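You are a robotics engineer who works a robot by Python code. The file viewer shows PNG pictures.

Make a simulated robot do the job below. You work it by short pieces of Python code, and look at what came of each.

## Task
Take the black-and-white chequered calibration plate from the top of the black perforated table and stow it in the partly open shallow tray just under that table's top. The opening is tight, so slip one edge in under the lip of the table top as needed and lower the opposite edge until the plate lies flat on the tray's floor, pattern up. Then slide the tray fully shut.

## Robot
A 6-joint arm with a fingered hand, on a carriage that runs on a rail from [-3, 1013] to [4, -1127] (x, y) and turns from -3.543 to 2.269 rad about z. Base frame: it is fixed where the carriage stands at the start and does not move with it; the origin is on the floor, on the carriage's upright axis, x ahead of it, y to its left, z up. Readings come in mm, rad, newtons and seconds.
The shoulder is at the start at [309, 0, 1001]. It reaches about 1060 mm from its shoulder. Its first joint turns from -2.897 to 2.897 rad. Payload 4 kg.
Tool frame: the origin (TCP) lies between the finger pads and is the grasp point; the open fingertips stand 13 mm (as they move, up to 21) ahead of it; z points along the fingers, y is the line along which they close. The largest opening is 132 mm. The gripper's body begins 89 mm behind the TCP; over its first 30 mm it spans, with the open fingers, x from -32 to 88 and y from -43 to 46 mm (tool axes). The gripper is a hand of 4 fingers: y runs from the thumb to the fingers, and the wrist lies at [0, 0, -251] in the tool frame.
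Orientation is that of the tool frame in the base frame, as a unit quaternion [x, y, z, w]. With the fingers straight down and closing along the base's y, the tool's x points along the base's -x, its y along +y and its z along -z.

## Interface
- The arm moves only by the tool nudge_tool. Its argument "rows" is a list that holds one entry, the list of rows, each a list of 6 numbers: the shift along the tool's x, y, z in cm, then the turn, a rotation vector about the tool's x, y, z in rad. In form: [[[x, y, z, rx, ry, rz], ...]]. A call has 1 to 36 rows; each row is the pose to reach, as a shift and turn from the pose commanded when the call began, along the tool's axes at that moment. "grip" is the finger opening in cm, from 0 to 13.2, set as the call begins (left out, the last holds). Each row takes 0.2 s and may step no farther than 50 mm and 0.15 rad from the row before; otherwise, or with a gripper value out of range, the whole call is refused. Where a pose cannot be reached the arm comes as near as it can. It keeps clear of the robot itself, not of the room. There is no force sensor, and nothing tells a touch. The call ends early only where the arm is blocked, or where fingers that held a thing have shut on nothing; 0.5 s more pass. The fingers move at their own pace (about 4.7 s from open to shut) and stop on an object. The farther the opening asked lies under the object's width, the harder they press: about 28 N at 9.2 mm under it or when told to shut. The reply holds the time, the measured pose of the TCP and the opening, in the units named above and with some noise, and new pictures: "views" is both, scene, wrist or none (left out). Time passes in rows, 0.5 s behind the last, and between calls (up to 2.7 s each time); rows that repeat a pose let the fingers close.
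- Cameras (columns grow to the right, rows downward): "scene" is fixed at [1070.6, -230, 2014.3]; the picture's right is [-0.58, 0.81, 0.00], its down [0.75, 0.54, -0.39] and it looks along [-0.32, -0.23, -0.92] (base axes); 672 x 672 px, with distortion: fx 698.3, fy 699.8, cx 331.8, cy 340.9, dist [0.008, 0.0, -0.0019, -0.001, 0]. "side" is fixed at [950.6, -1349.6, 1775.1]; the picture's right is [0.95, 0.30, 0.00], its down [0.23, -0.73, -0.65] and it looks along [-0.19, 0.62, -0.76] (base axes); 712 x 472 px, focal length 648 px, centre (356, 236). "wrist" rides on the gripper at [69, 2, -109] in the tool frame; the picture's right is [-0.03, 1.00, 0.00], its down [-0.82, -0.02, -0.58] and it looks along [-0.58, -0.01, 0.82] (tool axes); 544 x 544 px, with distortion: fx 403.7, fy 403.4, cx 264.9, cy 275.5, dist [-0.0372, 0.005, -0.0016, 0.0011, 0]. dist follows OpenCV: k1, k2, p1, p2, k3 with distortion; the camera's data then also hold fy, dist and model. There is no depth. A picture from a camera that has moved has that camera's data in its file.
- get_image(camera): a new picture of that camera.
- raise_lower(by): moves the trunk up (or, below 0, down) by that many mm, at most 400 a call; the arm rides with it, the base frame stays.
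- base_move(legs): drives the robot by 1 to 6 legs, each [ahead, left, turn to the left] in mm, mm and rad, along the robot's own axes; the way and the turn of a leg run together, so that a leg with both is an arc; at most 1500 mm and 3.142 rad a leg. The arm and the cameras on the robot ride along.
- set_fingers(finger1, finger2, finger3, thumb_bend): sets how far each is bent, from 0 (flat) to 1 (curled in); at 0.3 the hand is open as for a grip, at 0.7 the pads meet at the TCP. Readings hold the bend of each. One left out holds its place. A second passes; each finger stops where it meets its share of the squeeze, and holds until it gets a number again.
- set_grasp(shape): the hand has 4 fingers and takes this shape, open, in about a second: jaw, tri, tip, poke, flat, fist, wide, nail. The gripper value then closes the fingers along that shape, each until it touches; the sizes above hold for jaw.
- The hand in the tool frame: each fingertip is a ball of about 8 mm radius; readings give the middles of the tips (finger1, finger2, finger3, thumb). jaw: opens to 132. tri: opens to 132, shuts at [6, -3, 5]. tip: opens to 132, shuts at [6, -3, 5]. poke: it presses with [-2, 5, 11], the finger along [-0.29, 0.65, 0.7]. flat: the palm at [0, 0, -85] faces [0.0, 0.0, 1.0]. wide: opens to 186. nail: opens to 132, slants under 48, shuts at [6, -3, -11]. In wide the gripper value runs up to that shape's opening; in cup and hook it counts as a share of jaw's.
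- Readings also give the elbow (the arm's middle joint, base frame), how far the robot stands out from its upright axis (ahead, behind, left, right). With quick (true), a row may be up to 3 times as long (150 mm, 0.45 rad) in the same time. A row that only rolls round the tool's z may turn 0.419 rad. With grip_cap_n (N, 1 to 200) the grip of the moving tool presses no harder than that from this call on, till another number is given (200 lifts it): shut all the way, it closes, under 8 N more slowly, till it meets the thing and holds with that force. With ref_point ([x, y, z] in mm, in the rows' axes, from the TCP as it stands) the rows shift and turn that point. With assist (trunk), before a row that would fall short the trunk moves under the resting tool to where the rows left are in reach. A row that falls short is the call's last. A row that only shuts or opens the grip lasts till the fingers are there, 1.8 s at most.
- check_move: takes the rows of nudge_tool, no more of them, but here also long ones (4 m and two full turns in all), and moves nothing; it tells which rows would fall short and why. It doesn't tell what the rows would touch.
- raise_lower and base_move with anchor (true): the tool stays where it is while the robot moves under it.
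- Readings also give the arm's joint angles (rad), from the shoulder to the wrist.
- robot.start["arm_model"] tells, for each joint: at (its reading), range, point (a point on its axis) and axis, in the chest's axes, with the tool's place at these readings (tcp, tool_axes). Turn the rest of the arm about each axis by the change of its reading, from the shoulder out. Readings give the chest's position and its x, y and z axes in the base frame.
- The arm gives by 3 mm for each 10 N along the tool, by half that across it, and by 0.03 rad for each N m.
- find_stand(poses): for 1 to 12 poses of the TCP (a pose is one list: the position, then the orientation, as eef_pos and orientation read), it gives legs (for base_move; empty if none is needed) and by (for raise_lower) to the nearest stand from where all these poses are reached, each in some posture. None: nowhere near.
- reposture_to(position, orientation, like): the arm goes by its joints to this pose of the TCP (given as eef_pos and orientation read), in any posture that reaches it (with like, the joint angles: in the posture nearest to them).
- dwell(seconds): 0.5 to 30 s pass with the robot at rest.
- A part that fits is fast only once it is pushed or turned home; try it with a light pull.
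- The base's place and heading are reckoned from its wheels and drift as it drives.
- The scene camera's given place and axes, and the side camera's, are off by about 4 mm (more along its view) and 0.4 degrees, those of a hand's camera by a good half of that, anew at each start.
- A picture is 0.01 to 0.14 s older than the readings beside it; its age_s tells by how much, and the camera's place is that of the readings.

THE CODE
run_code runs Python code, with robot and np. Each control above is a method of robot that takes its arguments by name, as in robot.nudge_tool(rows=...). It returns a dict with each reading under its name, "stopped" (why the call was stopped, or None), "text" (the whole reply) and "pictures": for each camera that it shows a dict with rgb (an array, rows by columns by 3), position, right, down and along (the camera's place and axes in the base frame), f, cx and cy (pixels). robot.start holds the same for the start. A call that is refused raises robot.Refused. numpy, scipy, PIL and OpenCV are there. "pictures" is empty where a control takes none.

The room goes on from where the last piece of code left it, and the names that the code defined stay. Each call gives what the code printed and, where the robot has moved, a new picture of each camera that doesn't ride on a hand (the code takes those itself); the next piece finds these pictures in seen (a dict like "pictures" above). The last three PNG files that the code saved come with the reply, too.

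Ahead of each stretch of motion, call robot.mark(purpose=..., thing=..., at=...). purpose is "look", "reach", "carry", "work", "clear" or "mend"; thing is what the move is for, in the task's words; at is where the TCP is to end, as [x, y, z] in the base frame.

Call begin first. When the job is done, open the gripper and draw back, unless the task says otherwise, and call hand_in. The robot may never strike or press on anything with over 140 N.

Request:
begin()

```text
The code runs in /workdir/runs/start0.
t: 0.0
eef_pos: [469.7, -583.7, 1028.8]
orientation: [0.0, 1.0, 0.0, 0.0]
gripper_width: 132.0
shape: jaw
bend: [0.3, 0.3, 0.3, 0.3]
fingertips: [[18.1, 73.9, 4.7], [-18.3, 74.2, 5.1], [-18.4, -74.0, 5.0], [17.8, -73.8, 5.5]]
joint angles: [1.302, 0.489, 0.0, 1.393, 0.0, 1.26, -2.873]
elbow: [373.0, -224.8, 1356.1]
trunk travel left (down, up): [-315.0, 313.0]
robot x, y, heading: [3.1, 1.0, -0.001]
stands out: [519.0, 300.0, 1244.0, 1357.0]
chest position: [309.0, -1.1, 1000.9]
chest axes: [[1.0, 0.0, 0.0], [0.0, 1.0, 0.0], [0.0, 0.0, 1.0]]
at 0 s; pictures: scene, side
```

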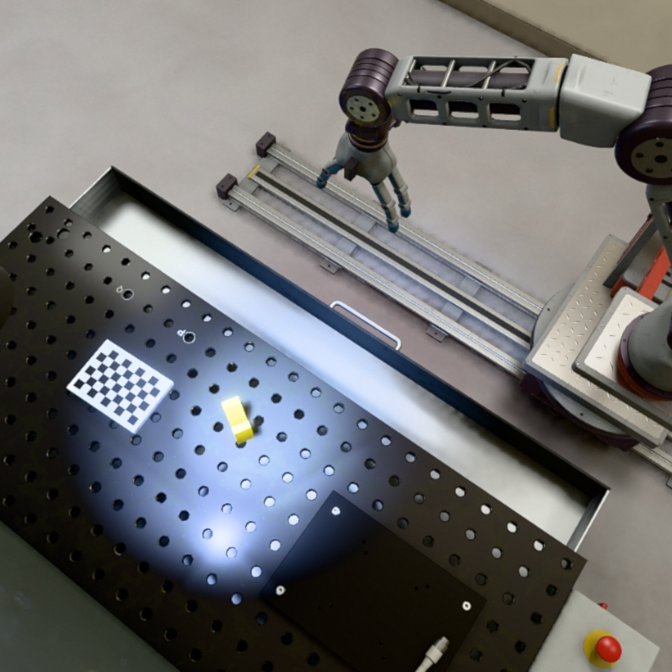

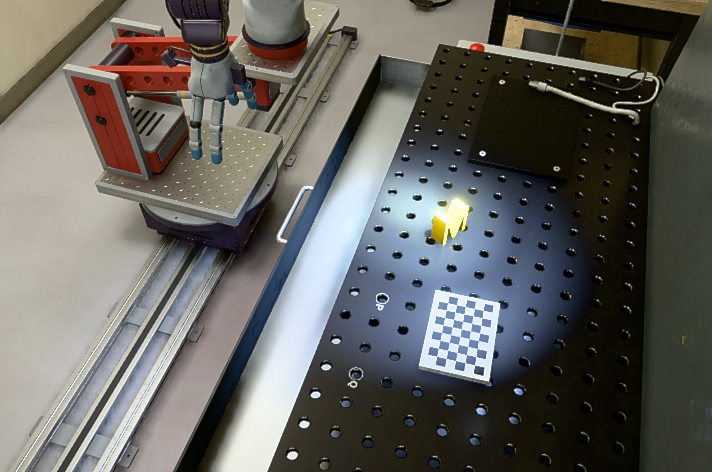

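```python
from PIL import Image
import cv2
print({k:v for k,v in robot.start.items() if k not in('pictures','text')})
P={}
for c in ['scene','side','wrist']:
    r=robot.get_image(camera=c)
    P[c]=r['pictures'][c]
    print(c,{k:v for k,v in P[c].items() if k!='rgb'})
def crop(p,box,s,name):
    im=Image.fromarray(np.asarray(p['rgb']).astype(np.uint8)).crop(box)
    im=im.resize((im.width*s,im.height*s),Image.BICUBIC); im.save(name)
crop(P['scene'],(40,310,200,460),6,'a.png')
crop(P['side'],(390,270,530,400),7,'b.png')
Image.fromarray(P['wrist']['rgb']).save('w.png')
```

```text
{'stopped': None, 't': 0.0, 'eef_pos': [469.7, -583.7, 1028.8], 'orientation': [0.0, 1.0, 0.0, 0.0], 'gripper_width': 132.0, 'shape': 'jaw', 'bend': [0.3, 0.3, 0.3, 0.3], 'fingertips': [[18.1, 73.9, 4.7], [-18.3, 74.2, 5.1], [-18.4, -74.0, 5.0], [17.8, -73.8, 5.5]], 'joint angles': [1.302, 0.489, 0.0, 1.393, 0.0, 1.26, -2.873], 'elbow': [373.0, -224.8, 1356.1], 'trunk travel left (down, up)': [-315.0, 313.0], 'robot x, y, heading': [3.1, 1.0, -0.001], 'stands out': [519.0, 300.0, 1244.0, 1357.0], 'chest position': [309.0, -1.1, 1000.9], 'chest axes': [[1.0, 0.0, 0.0], [0.0, 1.0, 0.0], [0.0, 0.0, 1.0]], 'arm_model': {'at': [1.30184, 0.48817, 0.0, 1.3926, 0.0, 1.26065, -2.87264], 'range': [[-2.86234, 2.86234], [-1.46608, 2.05949], [0.0, 0.0], [0.03491, 2.56563], [-2.86234, 2.86234], [-2.00713, 2.00713], [-3.00197, 3.00197]], 'point': [[0.0, 0.0, -162.5], [0.0, 0.0, 0.0], [15.9, -57.5, 112.3], [62.3, -225.8, 355.7], [96.0, -348.1, 357.1], [160.7, -582.8, 279.1], [160.7, -582.8, 209.1]], 'axis': [[0.0, 0.0, -1.0], [0.964, 0.2658, 0.0], [0.0, 0.0, 0.0], [0.964, 0.2658, 0.0], [0.2531, -0.9181, -0.3051], [0.964, 0.2658, 0.0], [0.0, -0.0001, -1.0]], 'slides': [False, False, False, False, False, False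, False], 'tcp': [160.7, -582.8, 27.8], 'tool_axes': [[-1.0, -0.0001, 0.0], [-0.0001, 1.0, -0.0001], [0.0, -0.0001, -1.0]]}}
scene {'position': array([1070.6, -230. , 2014.3]), 'right': array([-0.5849,  0.8111,  0.    ]), 'down': array([ 0.7469,  0.5387, -0.3898]), 'along': array([-0.3162, -0.228 , -0.9209]), 'f': 698.3, 'cx': 331.8, 'cy': 340.9, 'fy': 699.8, 'dist': array([ 0.008 ,  0.    , -0.0019, -0.001 ,  0.    ]), 'model': 'radial', 'age_s': 0.075}
side {'position': array([  950.6, -1349.6,  1775.1]), 'right': array([0.9544, 0.2986, 0.    ]), 'down': array([ 0.2279, -0.7283, -0.6463]), 'along': array([-0.193 ,  0.6168, -0.7631]), 'f': 648.4, 'cx': 356.0, 'cy': 236.0, 'age_s': 0.106}
wrist {'position': array([ 401.6, -580.5, 1138.2]), 'right': array([0.027 , 0.9997, 0.001 ]), 'down': array([ 0.8161, -0.0226,  0.5775]), 'along': array([ 0.5773, -0.0147, -0.8164]), 'f': 403.7, 'cx': 264.9, 'cy': 275.5, 'fy': 403.4, 'dist': array([-0.0372,  0.005 , -0.0016,  0.0011,  0.    ]), 'model': 'radial', 'age_s': 0.032}
at 0 s; pictures: a.png, b.png, w.png
```

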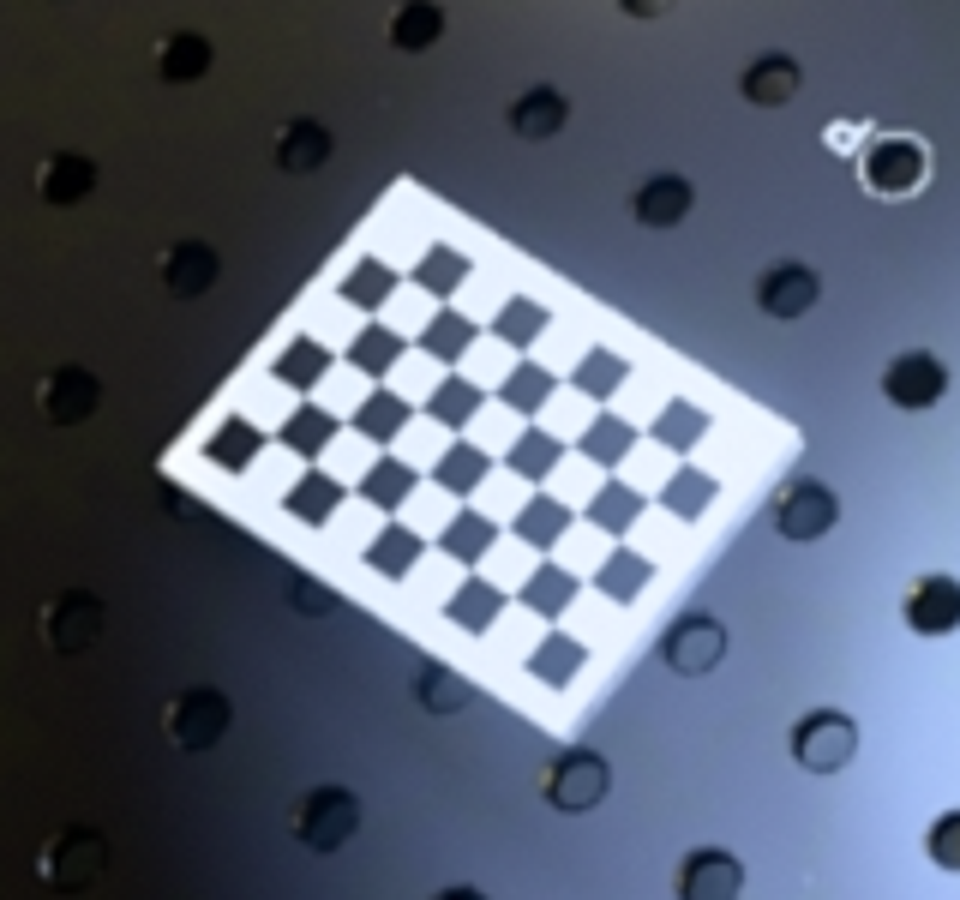

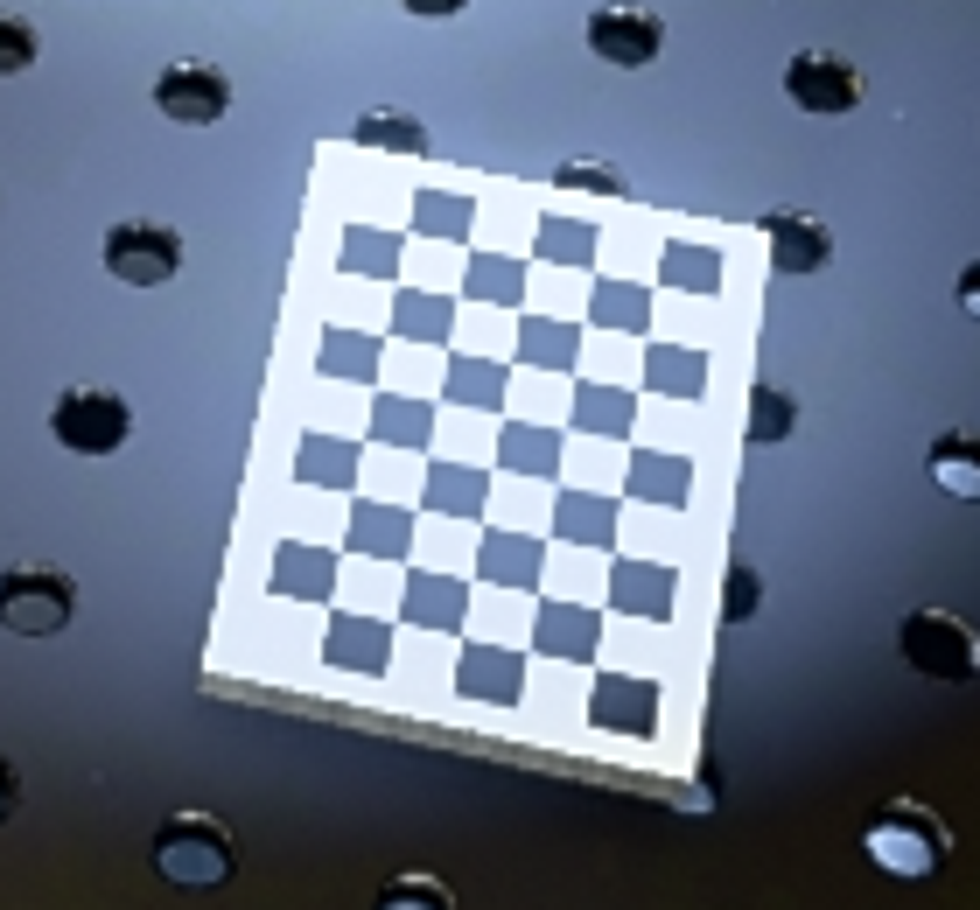

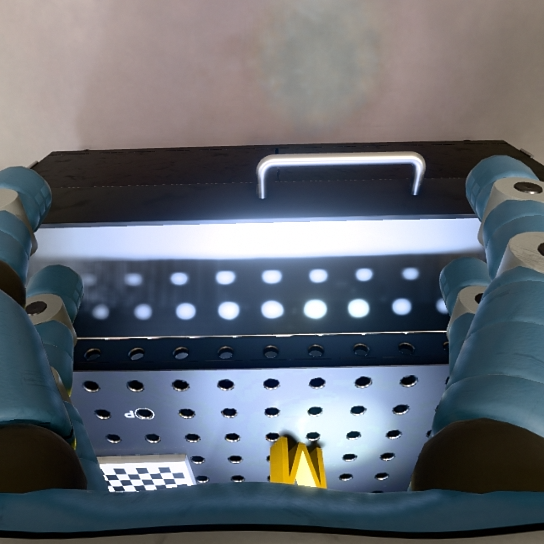

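```python
def avg(c,n=8):
    ims=[robot.get_image(camera=c)['pictures'][c] for _ in range(n)]
    p=dict(ims[-1]); p['rgb']=np.mean([np.asarray(i['rgb'],float) for i in ims],0).round().astype(np.uint8)
    for k in ['position','right','down','along']: p[k]=np.mean([i[k] for i in ims],0)
    return p
for c in P: P[c]=avg(c)
def KD(p):
    return np.array([[p['f'],0,p['cx']],[0,p.get('fy',p['f']),p['cy']],[0,0,1.]]), np.array(p.get('dist',np.zeros(5)),float)
def Rm(p): return np.array([p['right'],p['down'],p['along']],float)
def ray(p,uv):
    K,D=KD(p); n=cv2.undistortPoints(np.array([[uv]],float),K,D)[0,0]
    d=Rm(p).T@np.array([n[0],n[1],1]); return np.array(p['position'],float),d/np.linalg.norm(d)
def proj(p,X):
    K,D=KD(p); X=np.atleast_2d(np.array(X,float)); Xc=(X-p['position'])@Rm(p).T
    return cv2.projectPoints(Xc,np.zeros(3),np.zeros(3),K,D)[0][:,0]
def tri(obs):
    A=np.zeros((3,3));b=np.zeros(3);rs=[]
    for p,uv in obs:
        o,d=ray(p,uv);M=np.eye(3)-np.outer(d,d);A+=M;b+=M@o;rs.append((o,M))
    X=np.linalg.solve(A,b);return X,[round(float(np.linalg.norm(M@(X-o))),1) for o,M in rs]
def onp(p,uv,val,ax=2):
    o,d=ray(p,uv);return o+d*(val-o[ax])/d[ax]
np.set_printoptions(precision=1,suppress=True)
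def cb(p,box,s=6):
    im=cv2.resize(cv2.cvtColor(p['rgb'],cv2.COLOR_RGB2GRAY)[box[1]:box[3],box[0]:box[2]],None,fx=s,fy=s,interpolation=cv2.INTER_CUBIC)
    ok,c=cv2.findChessboardCornersSB(im,(5,8))
    if not ok: return None
    return (c[:,0]+.5)/s-.5+np.array(box[:2])
c1=cb(P['scene'],(40,310,200,460));c2=cb(P['side'],(390,270,530,400))
print(c1[[0,4,-1]],c2[[0,4,-1]])
crop(P['wrist'],(0,120,544,520),3,'w.png')
crop(P['scene'],(0,130,340,470),4,'a.png')
crop(P['scene'],(300,270,672,642),4,'b.png')
```

```text
[[153.5 386. ]
 [131.7 413.7]
 [ 84.7 382.5]] [[447.6 302.7]
 [483.2 310.4]
 [474.5 364.9]]
at 0 s; pictures: w.png, a.png, b.png
```

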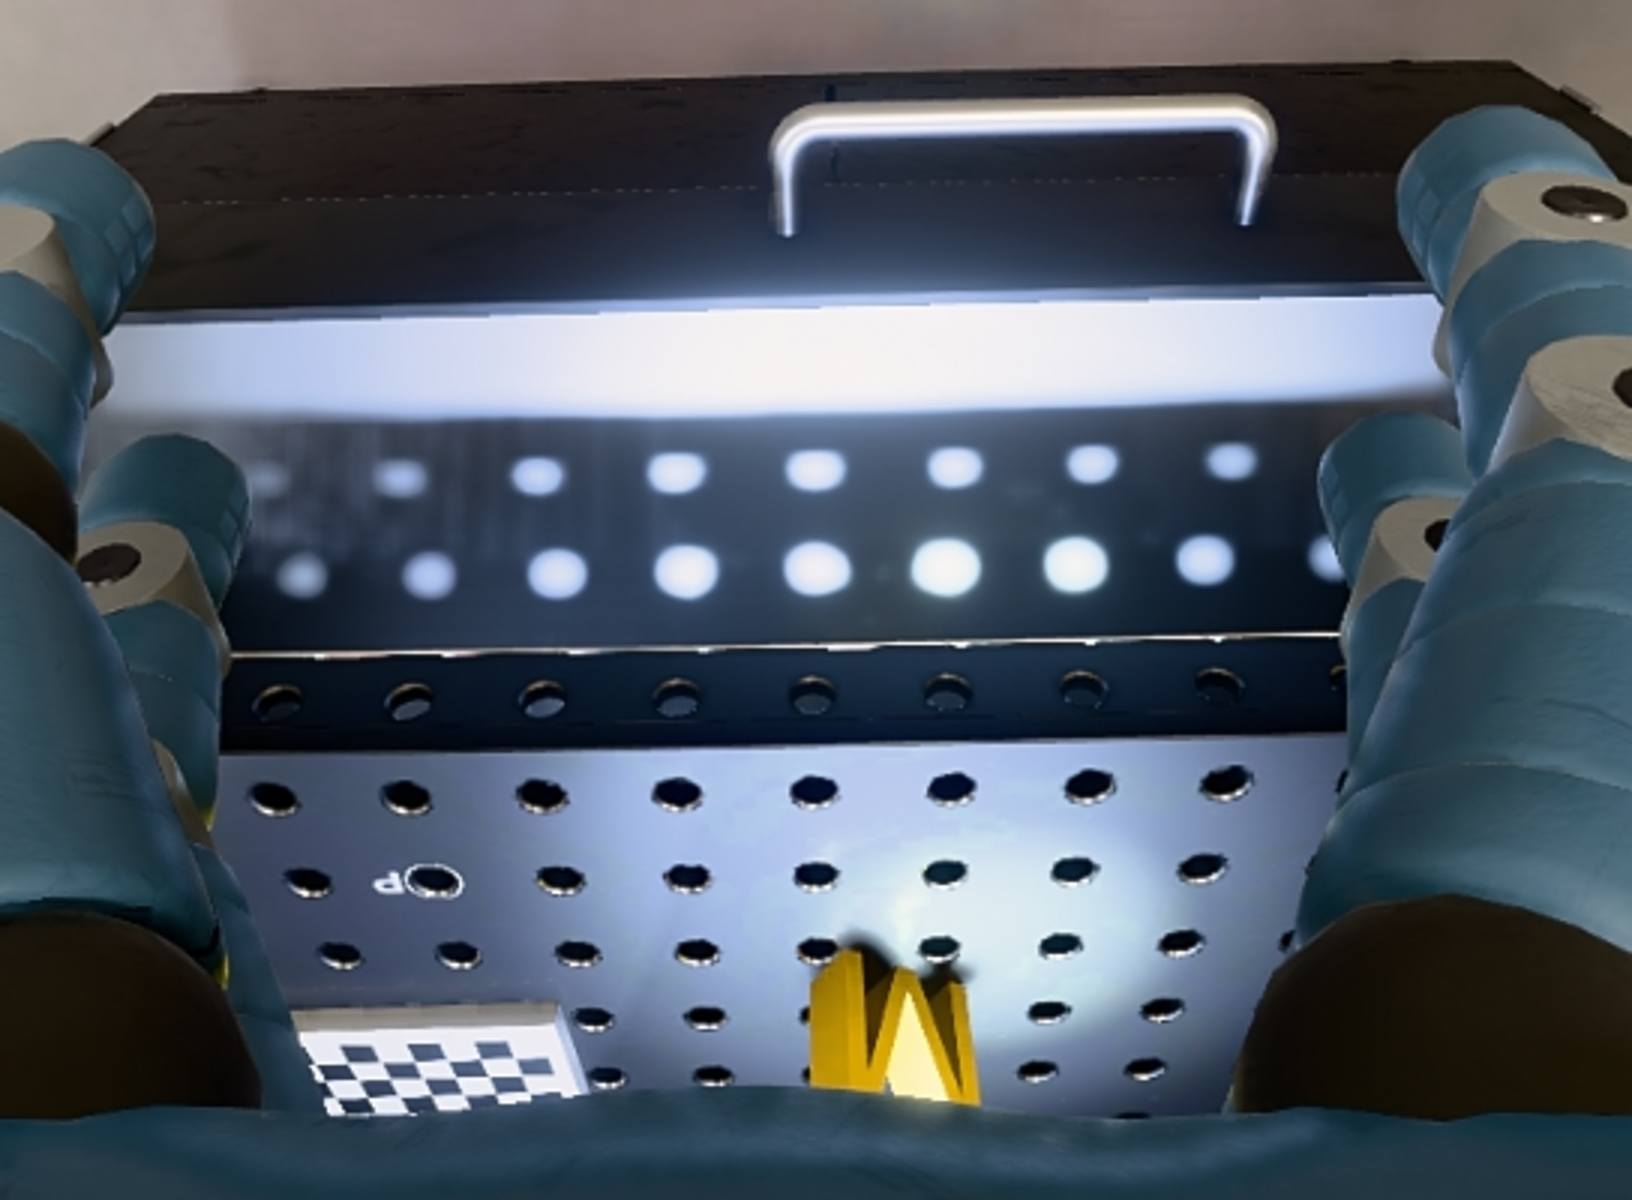

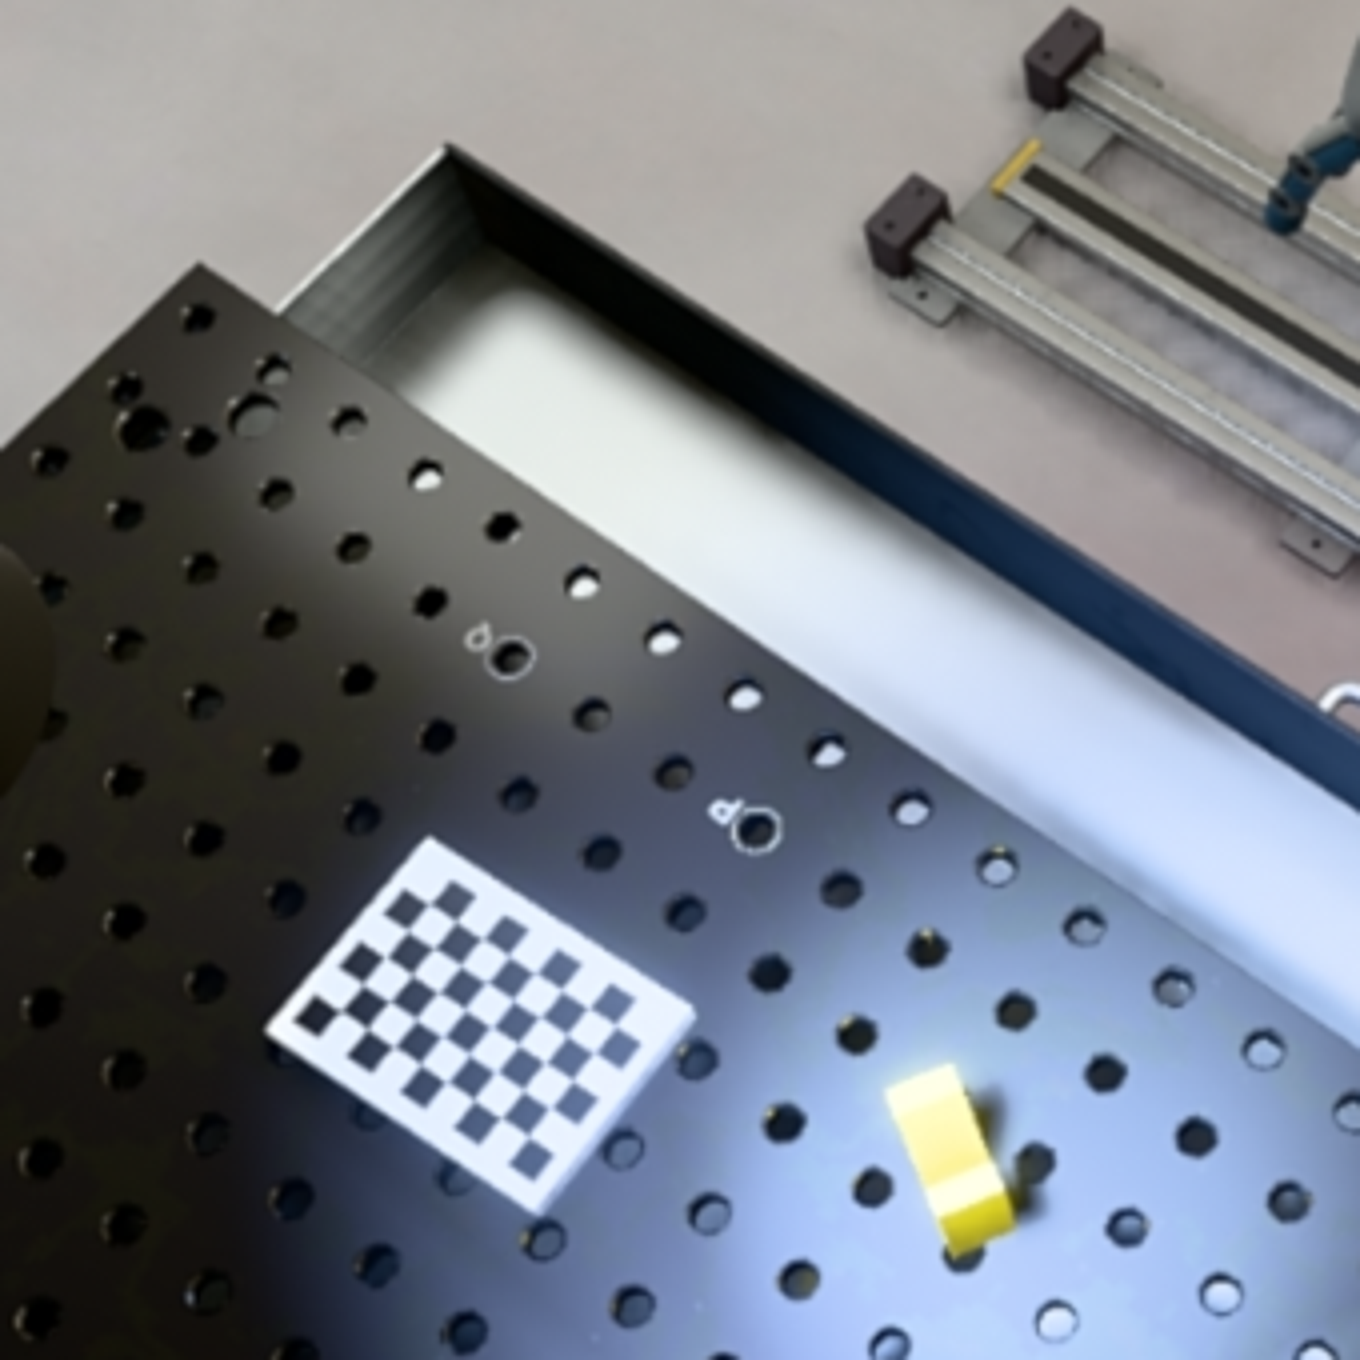

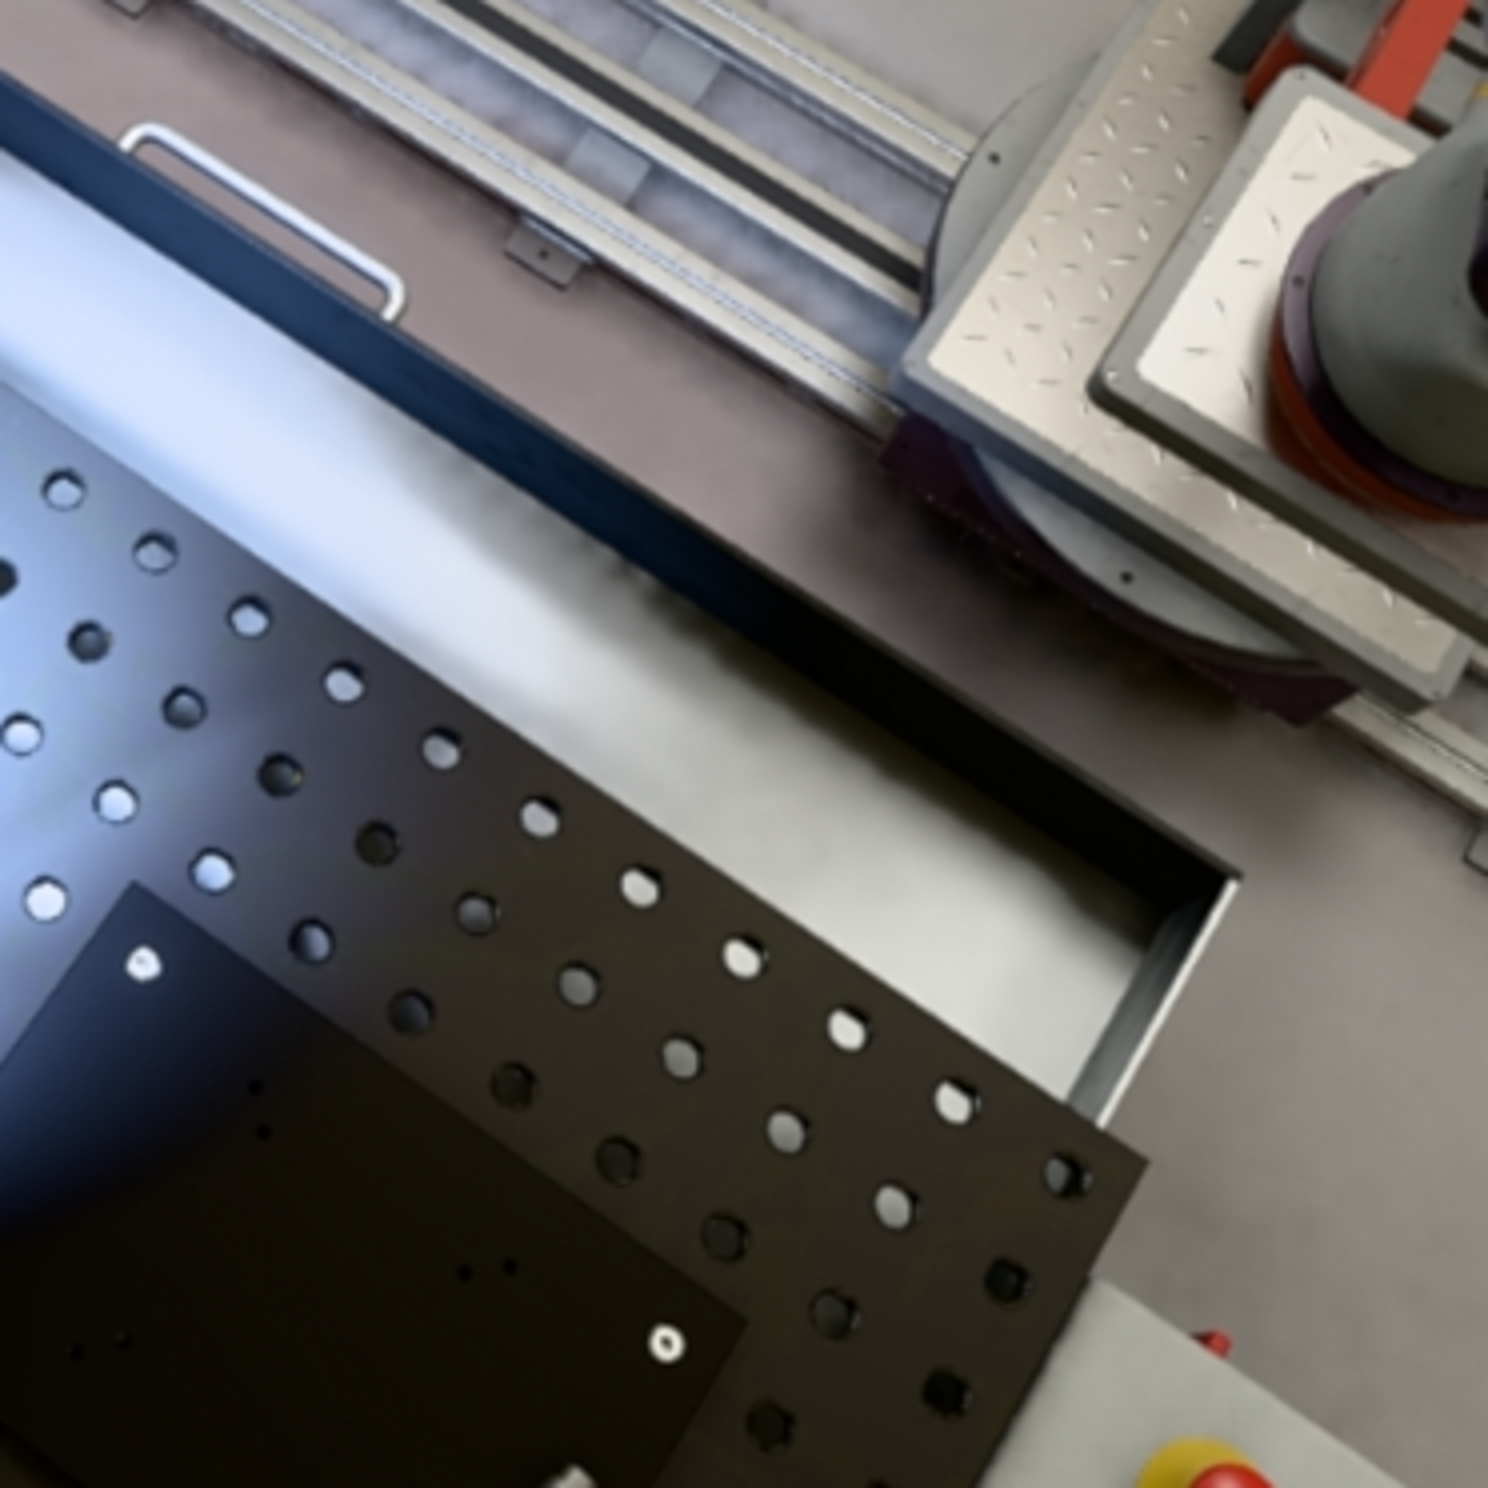

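```python
S,D_,W=P['scene'],P['side'],P['wrist']
X=[tri([(S,a),(D_,b)]) for a,b in zip(c1,c2)]
for i in [0,4,35,39]: print(X[i])
def u(box,s,x,y): return (box[0]+x/s-.5,box[1]+y/s-.5)
sa=lambda x,y:u((40,310),6,x,y); sb=lambda x,y:u((390,270),7,x,y)
for a,b in [((403,171),(203,672)),((800,430),(316,140)),((562,738),(772,232)),((154,466),(696,783))]:
    print(tri([(S,sa(*a)),(D_,sb(*b))]))
crop(D_,(340,30,480,150),9,'a.png')
crop(D_,(160,160,480,472),4,'b.png')
```

```text
(array([ 919.8, -713.6,  870.2]), [7.1, 7.1])
(array([ 979.3, -710.5,  869.8]), [6.7, 6.7])
(array([ 925., -818.,  869.]), [7.3, 7.3])
(array([ 984.7, -814.9,  868.5]), [6.9, 6.9])
(array([ 900.8, -842.1,  868.3]), [6.6, 6.6])
(array([ 893.1, -692.9,  869.2]), [7.3, 7.3])
(array([1002.8, -686.3,  869.5]), [6.3, 6.3])
(array([1010.9, -836.2,  868.4]), [6.7, 6.7])
at 0 s; pictures: a.png, b.png
```

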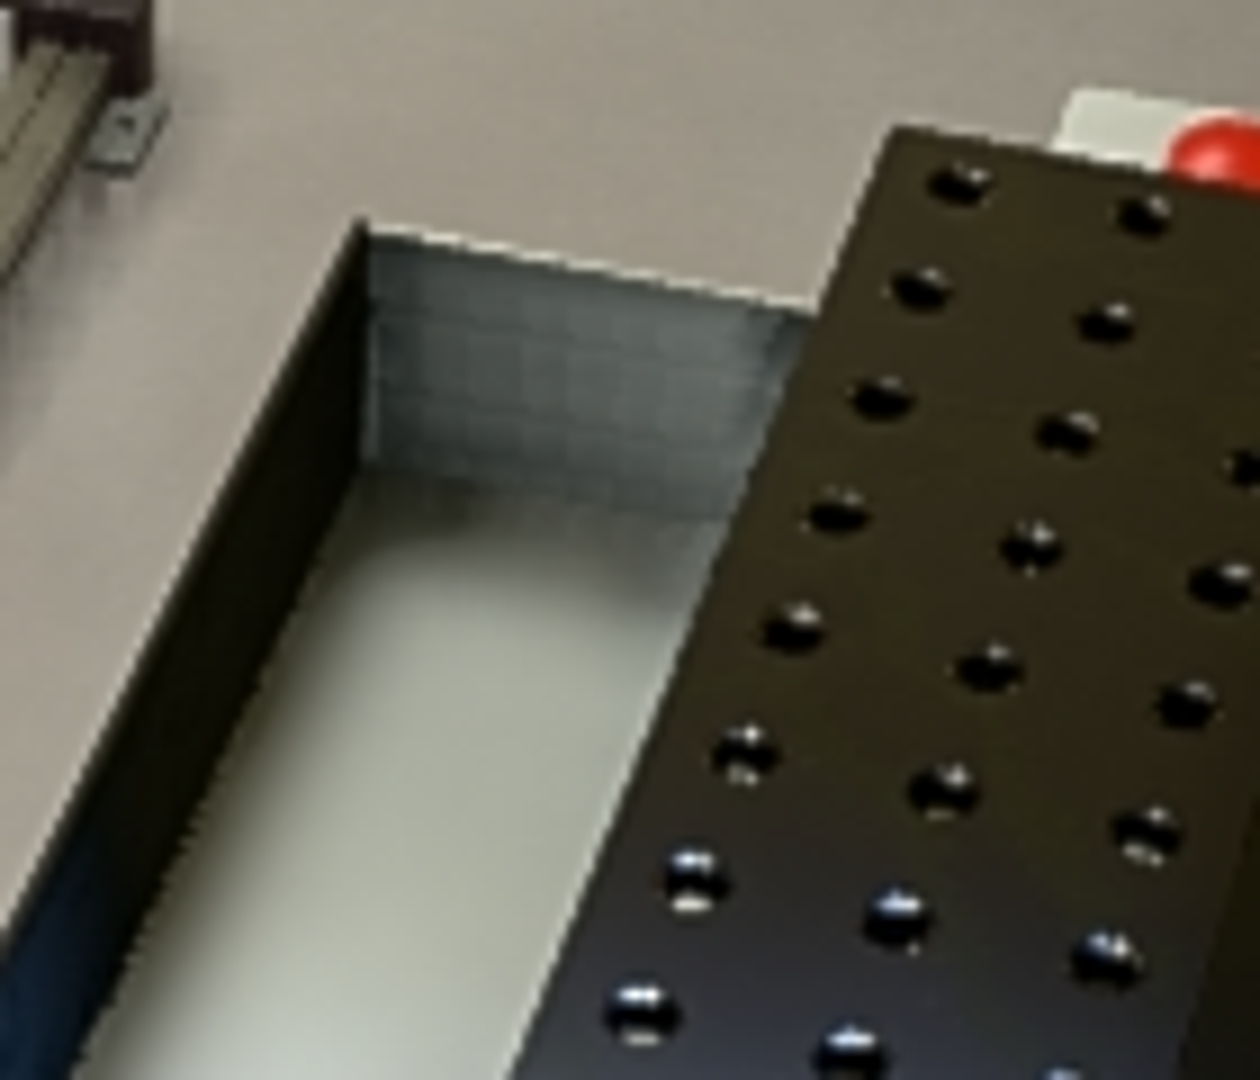

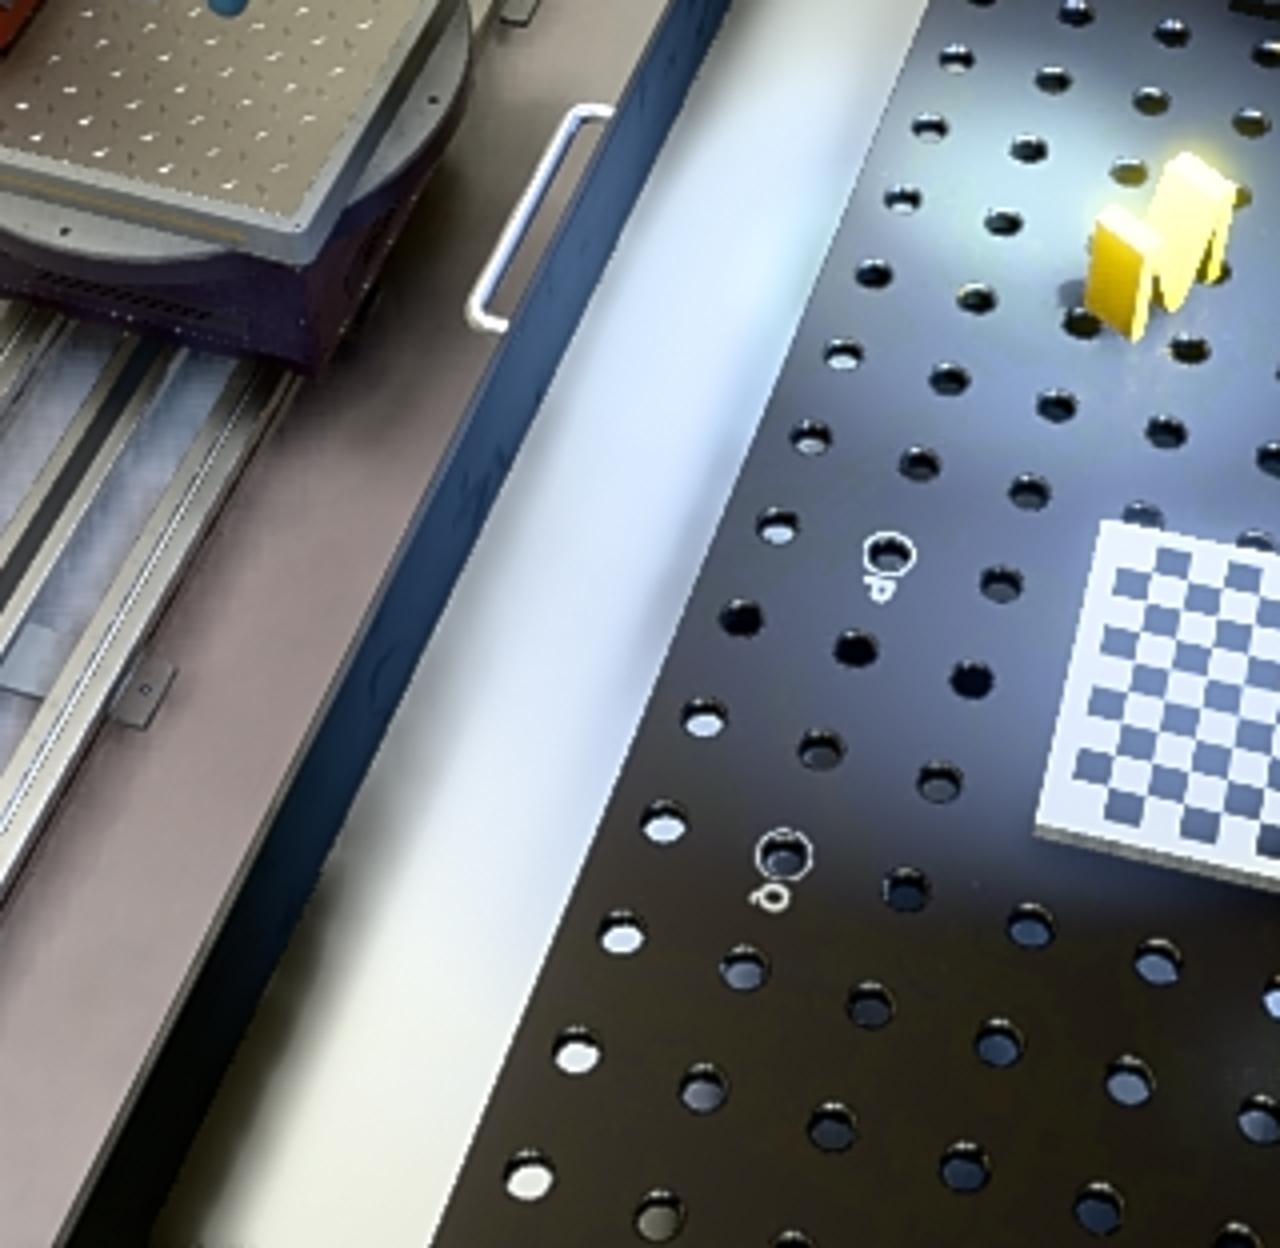

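```python
from scipy.optimize import least_squares
from scipy.spatial.transform import Rotation as Ro
H={'scene':[],'side':[],'wrist':[]}
def add(c,box,s,i,j0,dj,pts):
    for k,p in enumerate(pts): H[c].append((i,j0+dj*k,u(box,s,*p)))
add('scene',(0,130),4,0,-8,1,[(198,317),(273,369),(349,421),(425,474),(503,527),(582,582),(662,638),(744,694),(827,750),(911,808),(997,866),(1084,926),(1173,987),(1263,1048)])
add('scene',(0,130),4,1,-8,1,[(125,387),(200,440),(277,493),(353,547),(431,601),(511,657),(592,714),(674,772),(757,831),(841,888),(927,948),(1016,1010),(1105,1073),(1196,1137),(1288,1201)])
add('scene',(0,130),4,4,0,1,[(622,1149),(709,1213),(799,1279)][1:] and [])
add('scene',(300,270),4,0,6,1,[(155,551),(249,615),(344,681),(441,748),(540,817),(641,886),(744,957),(849,1028),(957,1101),(1066,1176)])
add('scene',(300,270),4,1,6,1,[(89,641),(184,707),(280,775),(377,843),(477,913),(579,984),(682,1057),(787,1131),(895,1206),(1006,1280)])
add('side',(160,160),4,0,6,-1,[(957,58),(930,127),(903,199),(874,273),(843,353),(811,437),(777,525),(741,618),(704,718),(664,822),(622,933),(577,1050),(529,1175)])
add('side',(160,160),4,1,7,-1,[(1076,12),(1053,79),(1028,149),(1003,222),(977,298),(949,379),(919,464),(889,554),(856,649),(821,750),(784,856),(744,968),(703,1087)])
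add('side',(160,160),4,2,2,-1,[(1057,405),(1029,492),(1001,583),(972,679),(940,781),(906,889),(870,1004),(832,1126)])
add('side',(340,30),9,0,15,-1,[(958,183),(921,288),(882,398),(838,512),(793,629),(746,752),(696,880),(643,1013)])
add('wrist',(0,120),3,0,-1,1,[(275,798),(408,797),(543,795),(678,794),(814,792),(951,789),(1089,786),(1226,783)])
add('wrist',(0,120),3,1,-1,1,[(309,883),(434,881),(561,880),(688,878),(816,876),(945,874),(1074,871),(1202,868)])
add('wrist',(0,120),3,2,-1,1,[(341,955),(459,954),(578,953),(698,952),(818,950),(939,948),(1060,946),(1181,943)])
add('wrist',(0,120),3,3,1,1,[(593,1019),(705,1017)]);add('wrist',(0,120),3,3,5,1,[(1048,1012),(1162,1009)])
add('wrist',(0,120),3,4,1,1,[(606,1077),(713,1075)]);add('wrist',(0,120),3,4,5,1,[(1037,1071),(1145,1069)])
def adj(p,v):
    q=dict(p);R=Ro.from_rotvec(v[3:]).as_matrix()
    q['position']=p['position']+v[:3]
    for k in ['right','down','along']:q[k]=R@p[k]
    return q
names=['scene','side','wrist']
def G(t,i,j):
    c,s=np.cos(t[3]),np.sin(t[3]);a=i*t[4];b=j*t[4]
    return np.array([t[0]+c*a-s*b,t[1]+s*a+c*b,t[2]])
def CB(t):
    return np.array([G(t,(k%5)-2,3.5-(k//5)) for k in range(40)])
def res(v):
    r=[];t=v[18:23]
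    for n,c in enumerate(names):
        q=adj(P[c],v[6*n:6*n+6]);k=.55 if c=='wrist' else 1
        r+=list(v[6*n:6*n+3]/(3*k))+list(v[6*n+3:6*n+6]/(.005*k))
        r+=list(((proj(q,[G(t,i,j) for i,j,_ in H[c]])-np.array([h[2] for h in H[c]]))/.4).ravel())
        if c!='wrist': r+=list(((proj(q,CB(v[23:28]))-(c1 if c=='scene' else c2))/.3).ravel())
    return np.array(r)
v0=np.r_[np.zeros(18),770,-720,860,0,50,952,-765,869,.05,15]
o=least_squares(res,v0,x_scale='jac');v=o.x
np.set_printoptions(precision=4,suppress=True)
print(v[:18].reshape(3,6),v[18:23],v[23:],np.sqrt(np.mean(o.fun**2)))
print(np.sqrt(np.diag(np.linalg.inv(o.jac.T@o.jac)))[18:])
Q={c:adj(P[c],v[6*n:6*n+6]) for n,c in enumerate(names)}
```

```text
[[-0.1304  0.2016  4.8897  0.0029  0.0081 -0.0046]
 [-0.7979  0.5589 -5.4233 -0.0068 -0.0009 -0.0007]
 [ 0.2807 -0.23    0.1614  0.001   0.0018  0.0017]] [ 752.322  -732.4327  846.3584   -0.001    50.0048] [ 945.6497 -767.7233  858.0065    0.0482   15.0178] 0.3774978746573677
[1.5861 1.4213 2.0054 0.002  0.1158 1.75   1.5206 1.94   0.0025 0.0413]
at 0 s; pictures: none, as the robot has not moved
```

```python
np.set_printoptions(precision=1,suppress=True)
S,D_,W=Q['scene'],Q['side'],Q['wrist']
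s1=lambda x,y:u((0,130),4,x,y);s2=lambda x,y:u((300,270),4,x,y);d1=lambda x,y:u((340,30),9,x,y);d2=lambda x,y:u((160,160),4,x,y);w1=lambda x,y:u((0,120),3,x,y)
print('plate')
for a,b in [((403,171),(203,672)),((800,430),(316,140)),((562,738),(772,232)),((154,466),(696,783))]:
    print(tri([(S,sa(*a)),(D_,sb(*b))]))
print('table corner',tri([(S,s2(1151,1160)),(D_,d1(890,124))]))
print('table corner2',onp(S,s1(199,261),848))
print('front top corner',tri([(S,s2(1243,876)),(D_,d1(360,216))]))
print('floor corner',tri([(S,s2(1150,945)),(D_,d1(362,468))]),tri([(S,s2(1172,912)),(D_,d1(362,468))]))
print('handle',tri([(S,s2(143,130)),(D_,d2(474,318)),(W,w1(795,125))]),tri([(S,s2(400,287)),(D_,d2(578,110)),(W,w1(1252,116))]))
# lines along y: intersect in xz
def xz(obs):
    A=[];b=[]
    for p,uv in obs:
        o,d=ray(p,uv);n=np.array([d[2],-d[0]]);n/=np.linalg.norm(n);A.append(n);b.append(n@o[[0,2]])
    x=np.linalg.lstsq(np.array(A),np.array(b),rcond=None)[0];return x,np.array(A)@x-b
print('table edge',xz([(S,s1(1000,805)),(D_,d2(700,570)),(W,w1(800,745))]))
print('front top outer',xz([(S,s2(0,70)),(D_,d2(400,545)),(W,w1(800,303))]))
print('lip bottom',onp(W,w1(800,646),727.3,0))
crop(S,(230,220,330,340),10,'a.png');crop(S,(80,155,160,225),14,'b.png');crop(S,(550,460,630,540),14,'c.png')
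```

```text
plate
(array([ 893.7, -845.9,  857.9]), [0.8, 0.8])
(array([ 886.1, -695.6,  857. ]), [0.1, 0.1])
(array([ 996.8, -689.6,  857.3]), [0.3, 0.3])
(array([1004.6, -840.4,  858.1]), [0.1, 0.1])
table corner (array([727.1,  43.6, 843.4]), [0.5, 0.5])
table corner2 [  728.1 -1154.9   848. ]
front top corner (array([580.2,  33.4, 790.6]), [0.1, 0.1])
floor corner (array([591. ,  32.1, 702. ]), [7.7, 7.7]) (array([582.3,  32. , 705.4]), [1.5, 1.5])
handle (array([ 542.4, -584.7,  740.1]), [2.1, 1.2, 1.2]) (array([ 541.4, -430.9,  742.8]), [0.0, 0.6, 0.6])
table edge (array([727.6, 846. ]), array([ 0.1, -0.1,  0. ]))
front top outer (array([580.5, 793.9]), array([ 0.2, -0.2,  0. ]))
lip bottom [ 727.3 -586.8  795.9]
at 0 s; pictures: a.png, b.png, c.png
```

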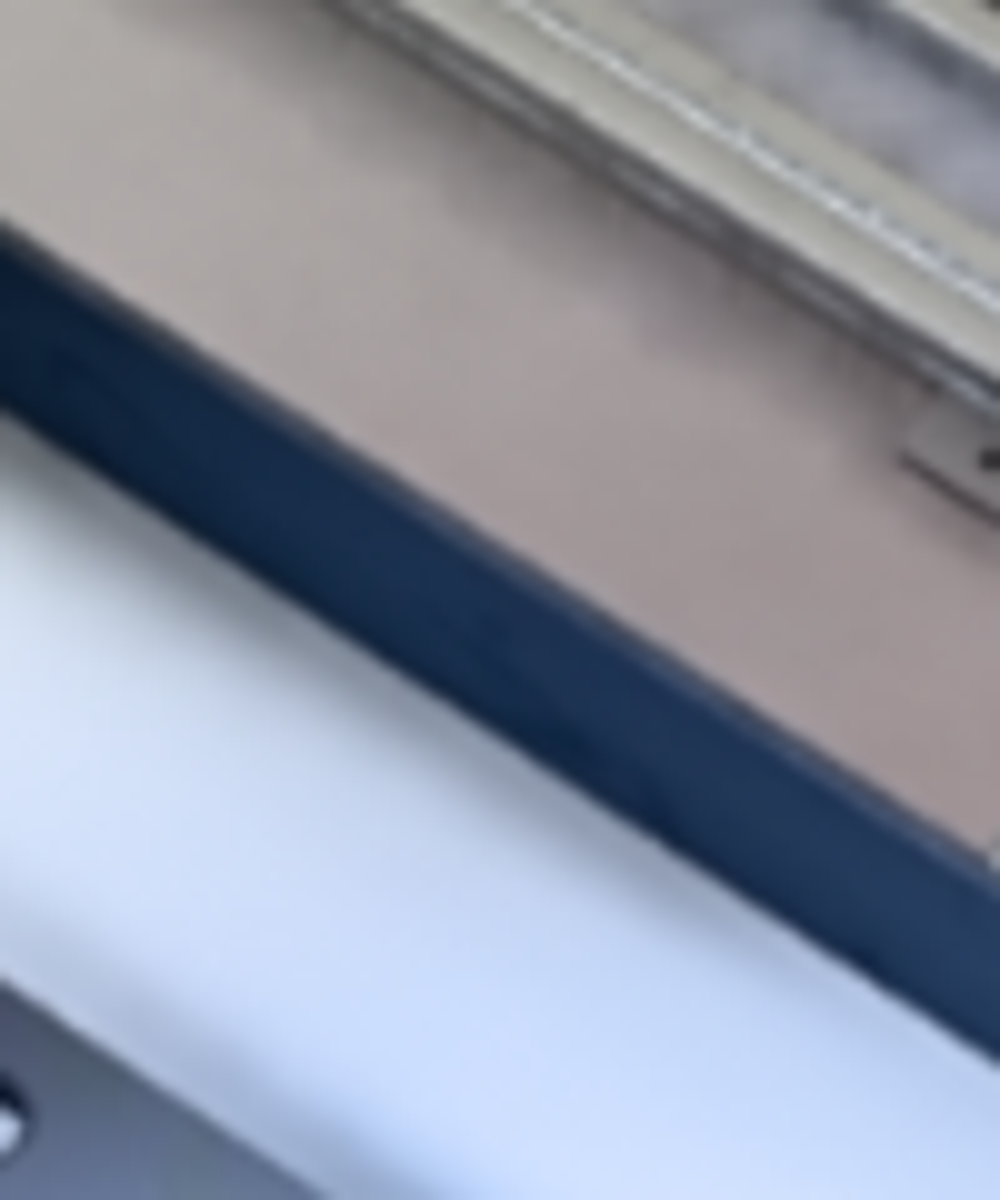

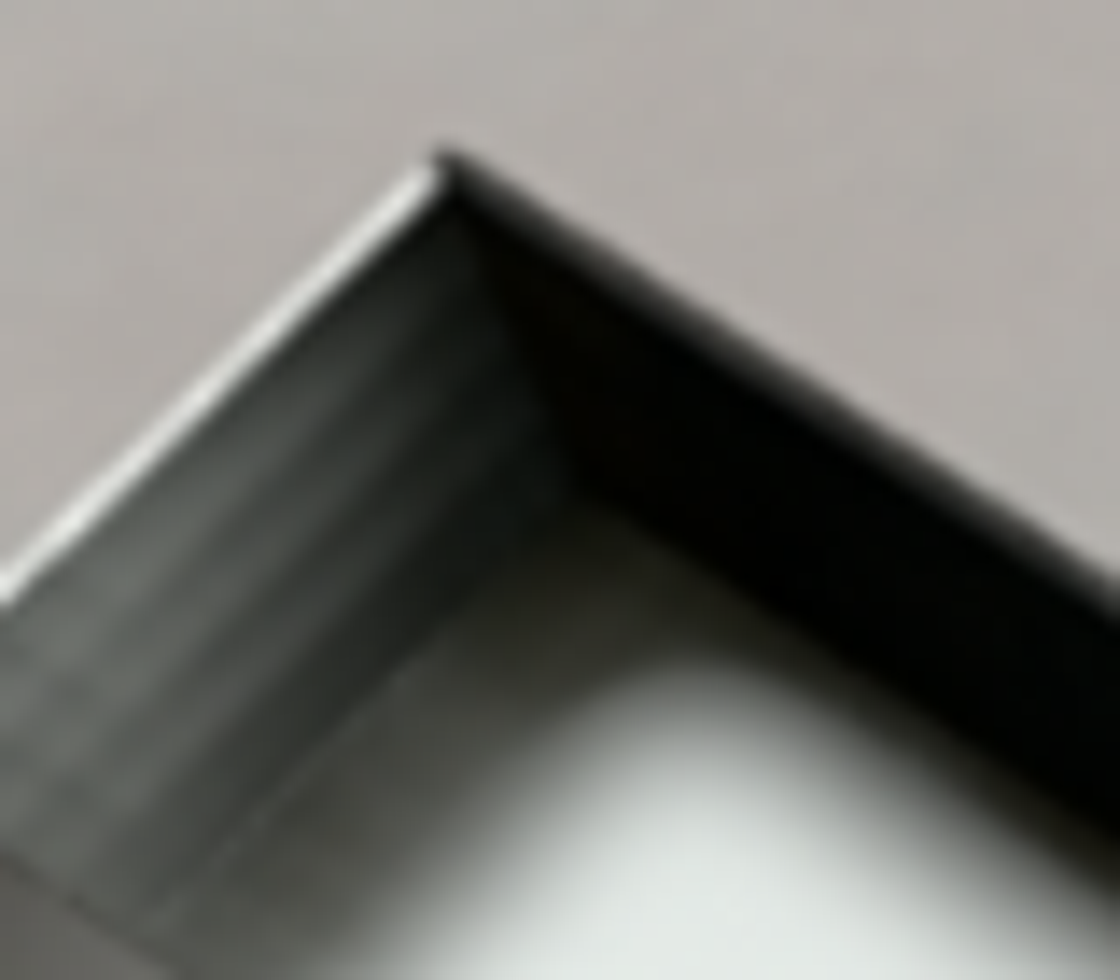

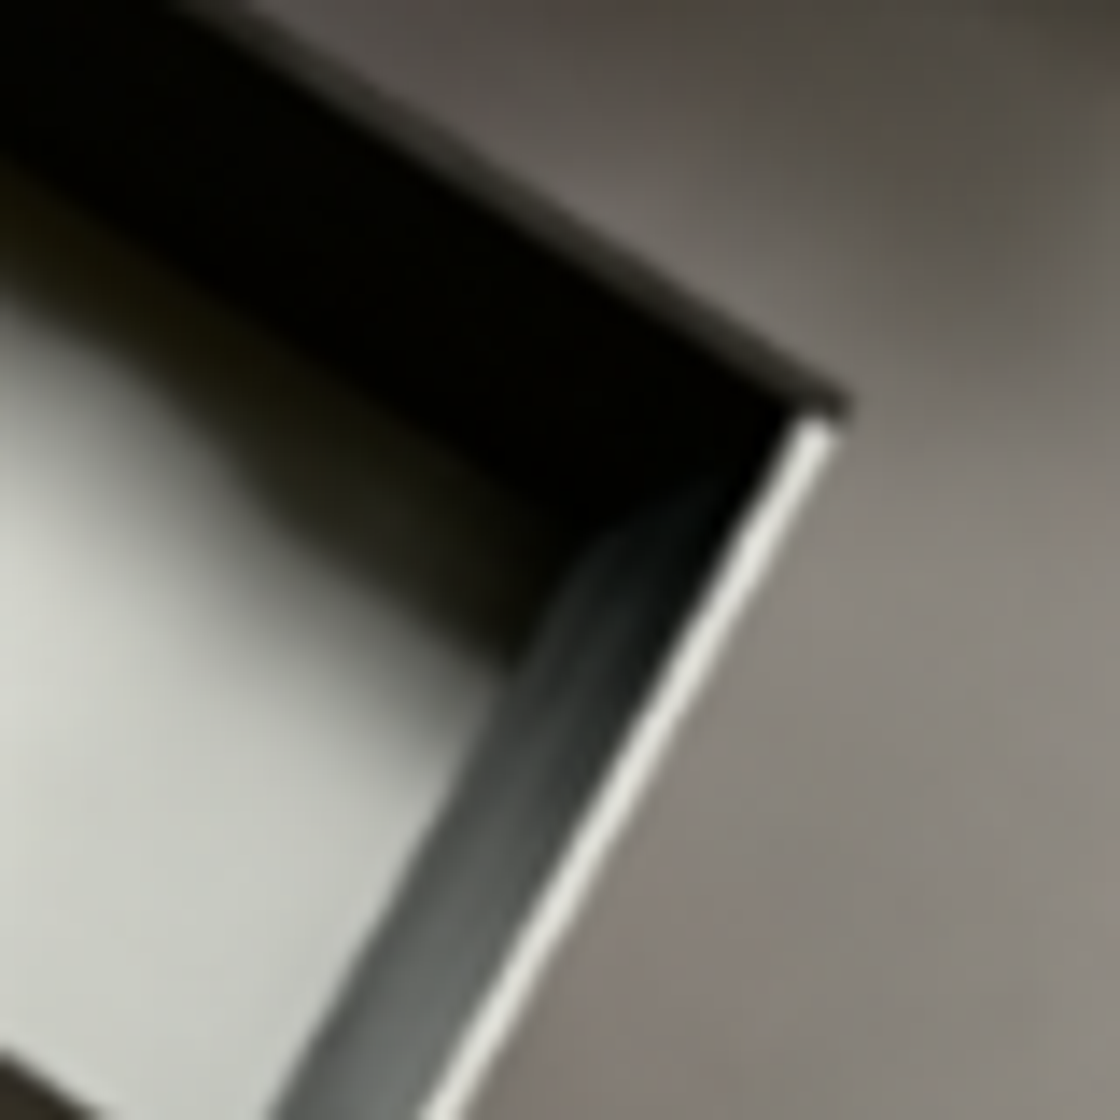

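```python
s3=lambda x,y:u((230,220),10,x,y);s4=lambda x,y:u((80,155),14,x,y);s5=lambda x,y:u((550,460),14,x,y)
print('inner top',onp(S,s4(800,418),793.5),'outer',onp(S,s4(800,372),793.5))
print('floor',onp(S,s3(500,735),584.5,0),onp(S,s4(580,490),584.5,0),onp(S,s5(588,545),584.5,0),onp(D_,d2(500,465),584.5,0),onp(D_,d1(362,468),584.5,0),onp(D_,d1(362,468),29,1))
crop(S,(300,100,430,245),8,'a.png');crop(D_,(160,20,280,175),8,'b.png')
print('plate bottom',onp(D_,sb(199,692),-845.9,1),onp(W,w1(450,1006),888,0),onp(W,w1(450,1026),888,0))
```

```text
inner top [  586.2 -1068.9   793.5] outer [  580.  -1074.4   793.5]
floor [ 584.5 -700.   713.8] [  584.5 -1144.4   711. ] [584.5  30.8 708.6] [ 584.5 -660.3  729.3] [584.5  29.2 707. ] [584.5  29.  707.1]
plate bottom [ 894.2 -845.9  848.3] [ 888.  -742.9  848.5] [ 888.  -740.8  857.8]
at 0 s; pictures: a.png, b.png
```

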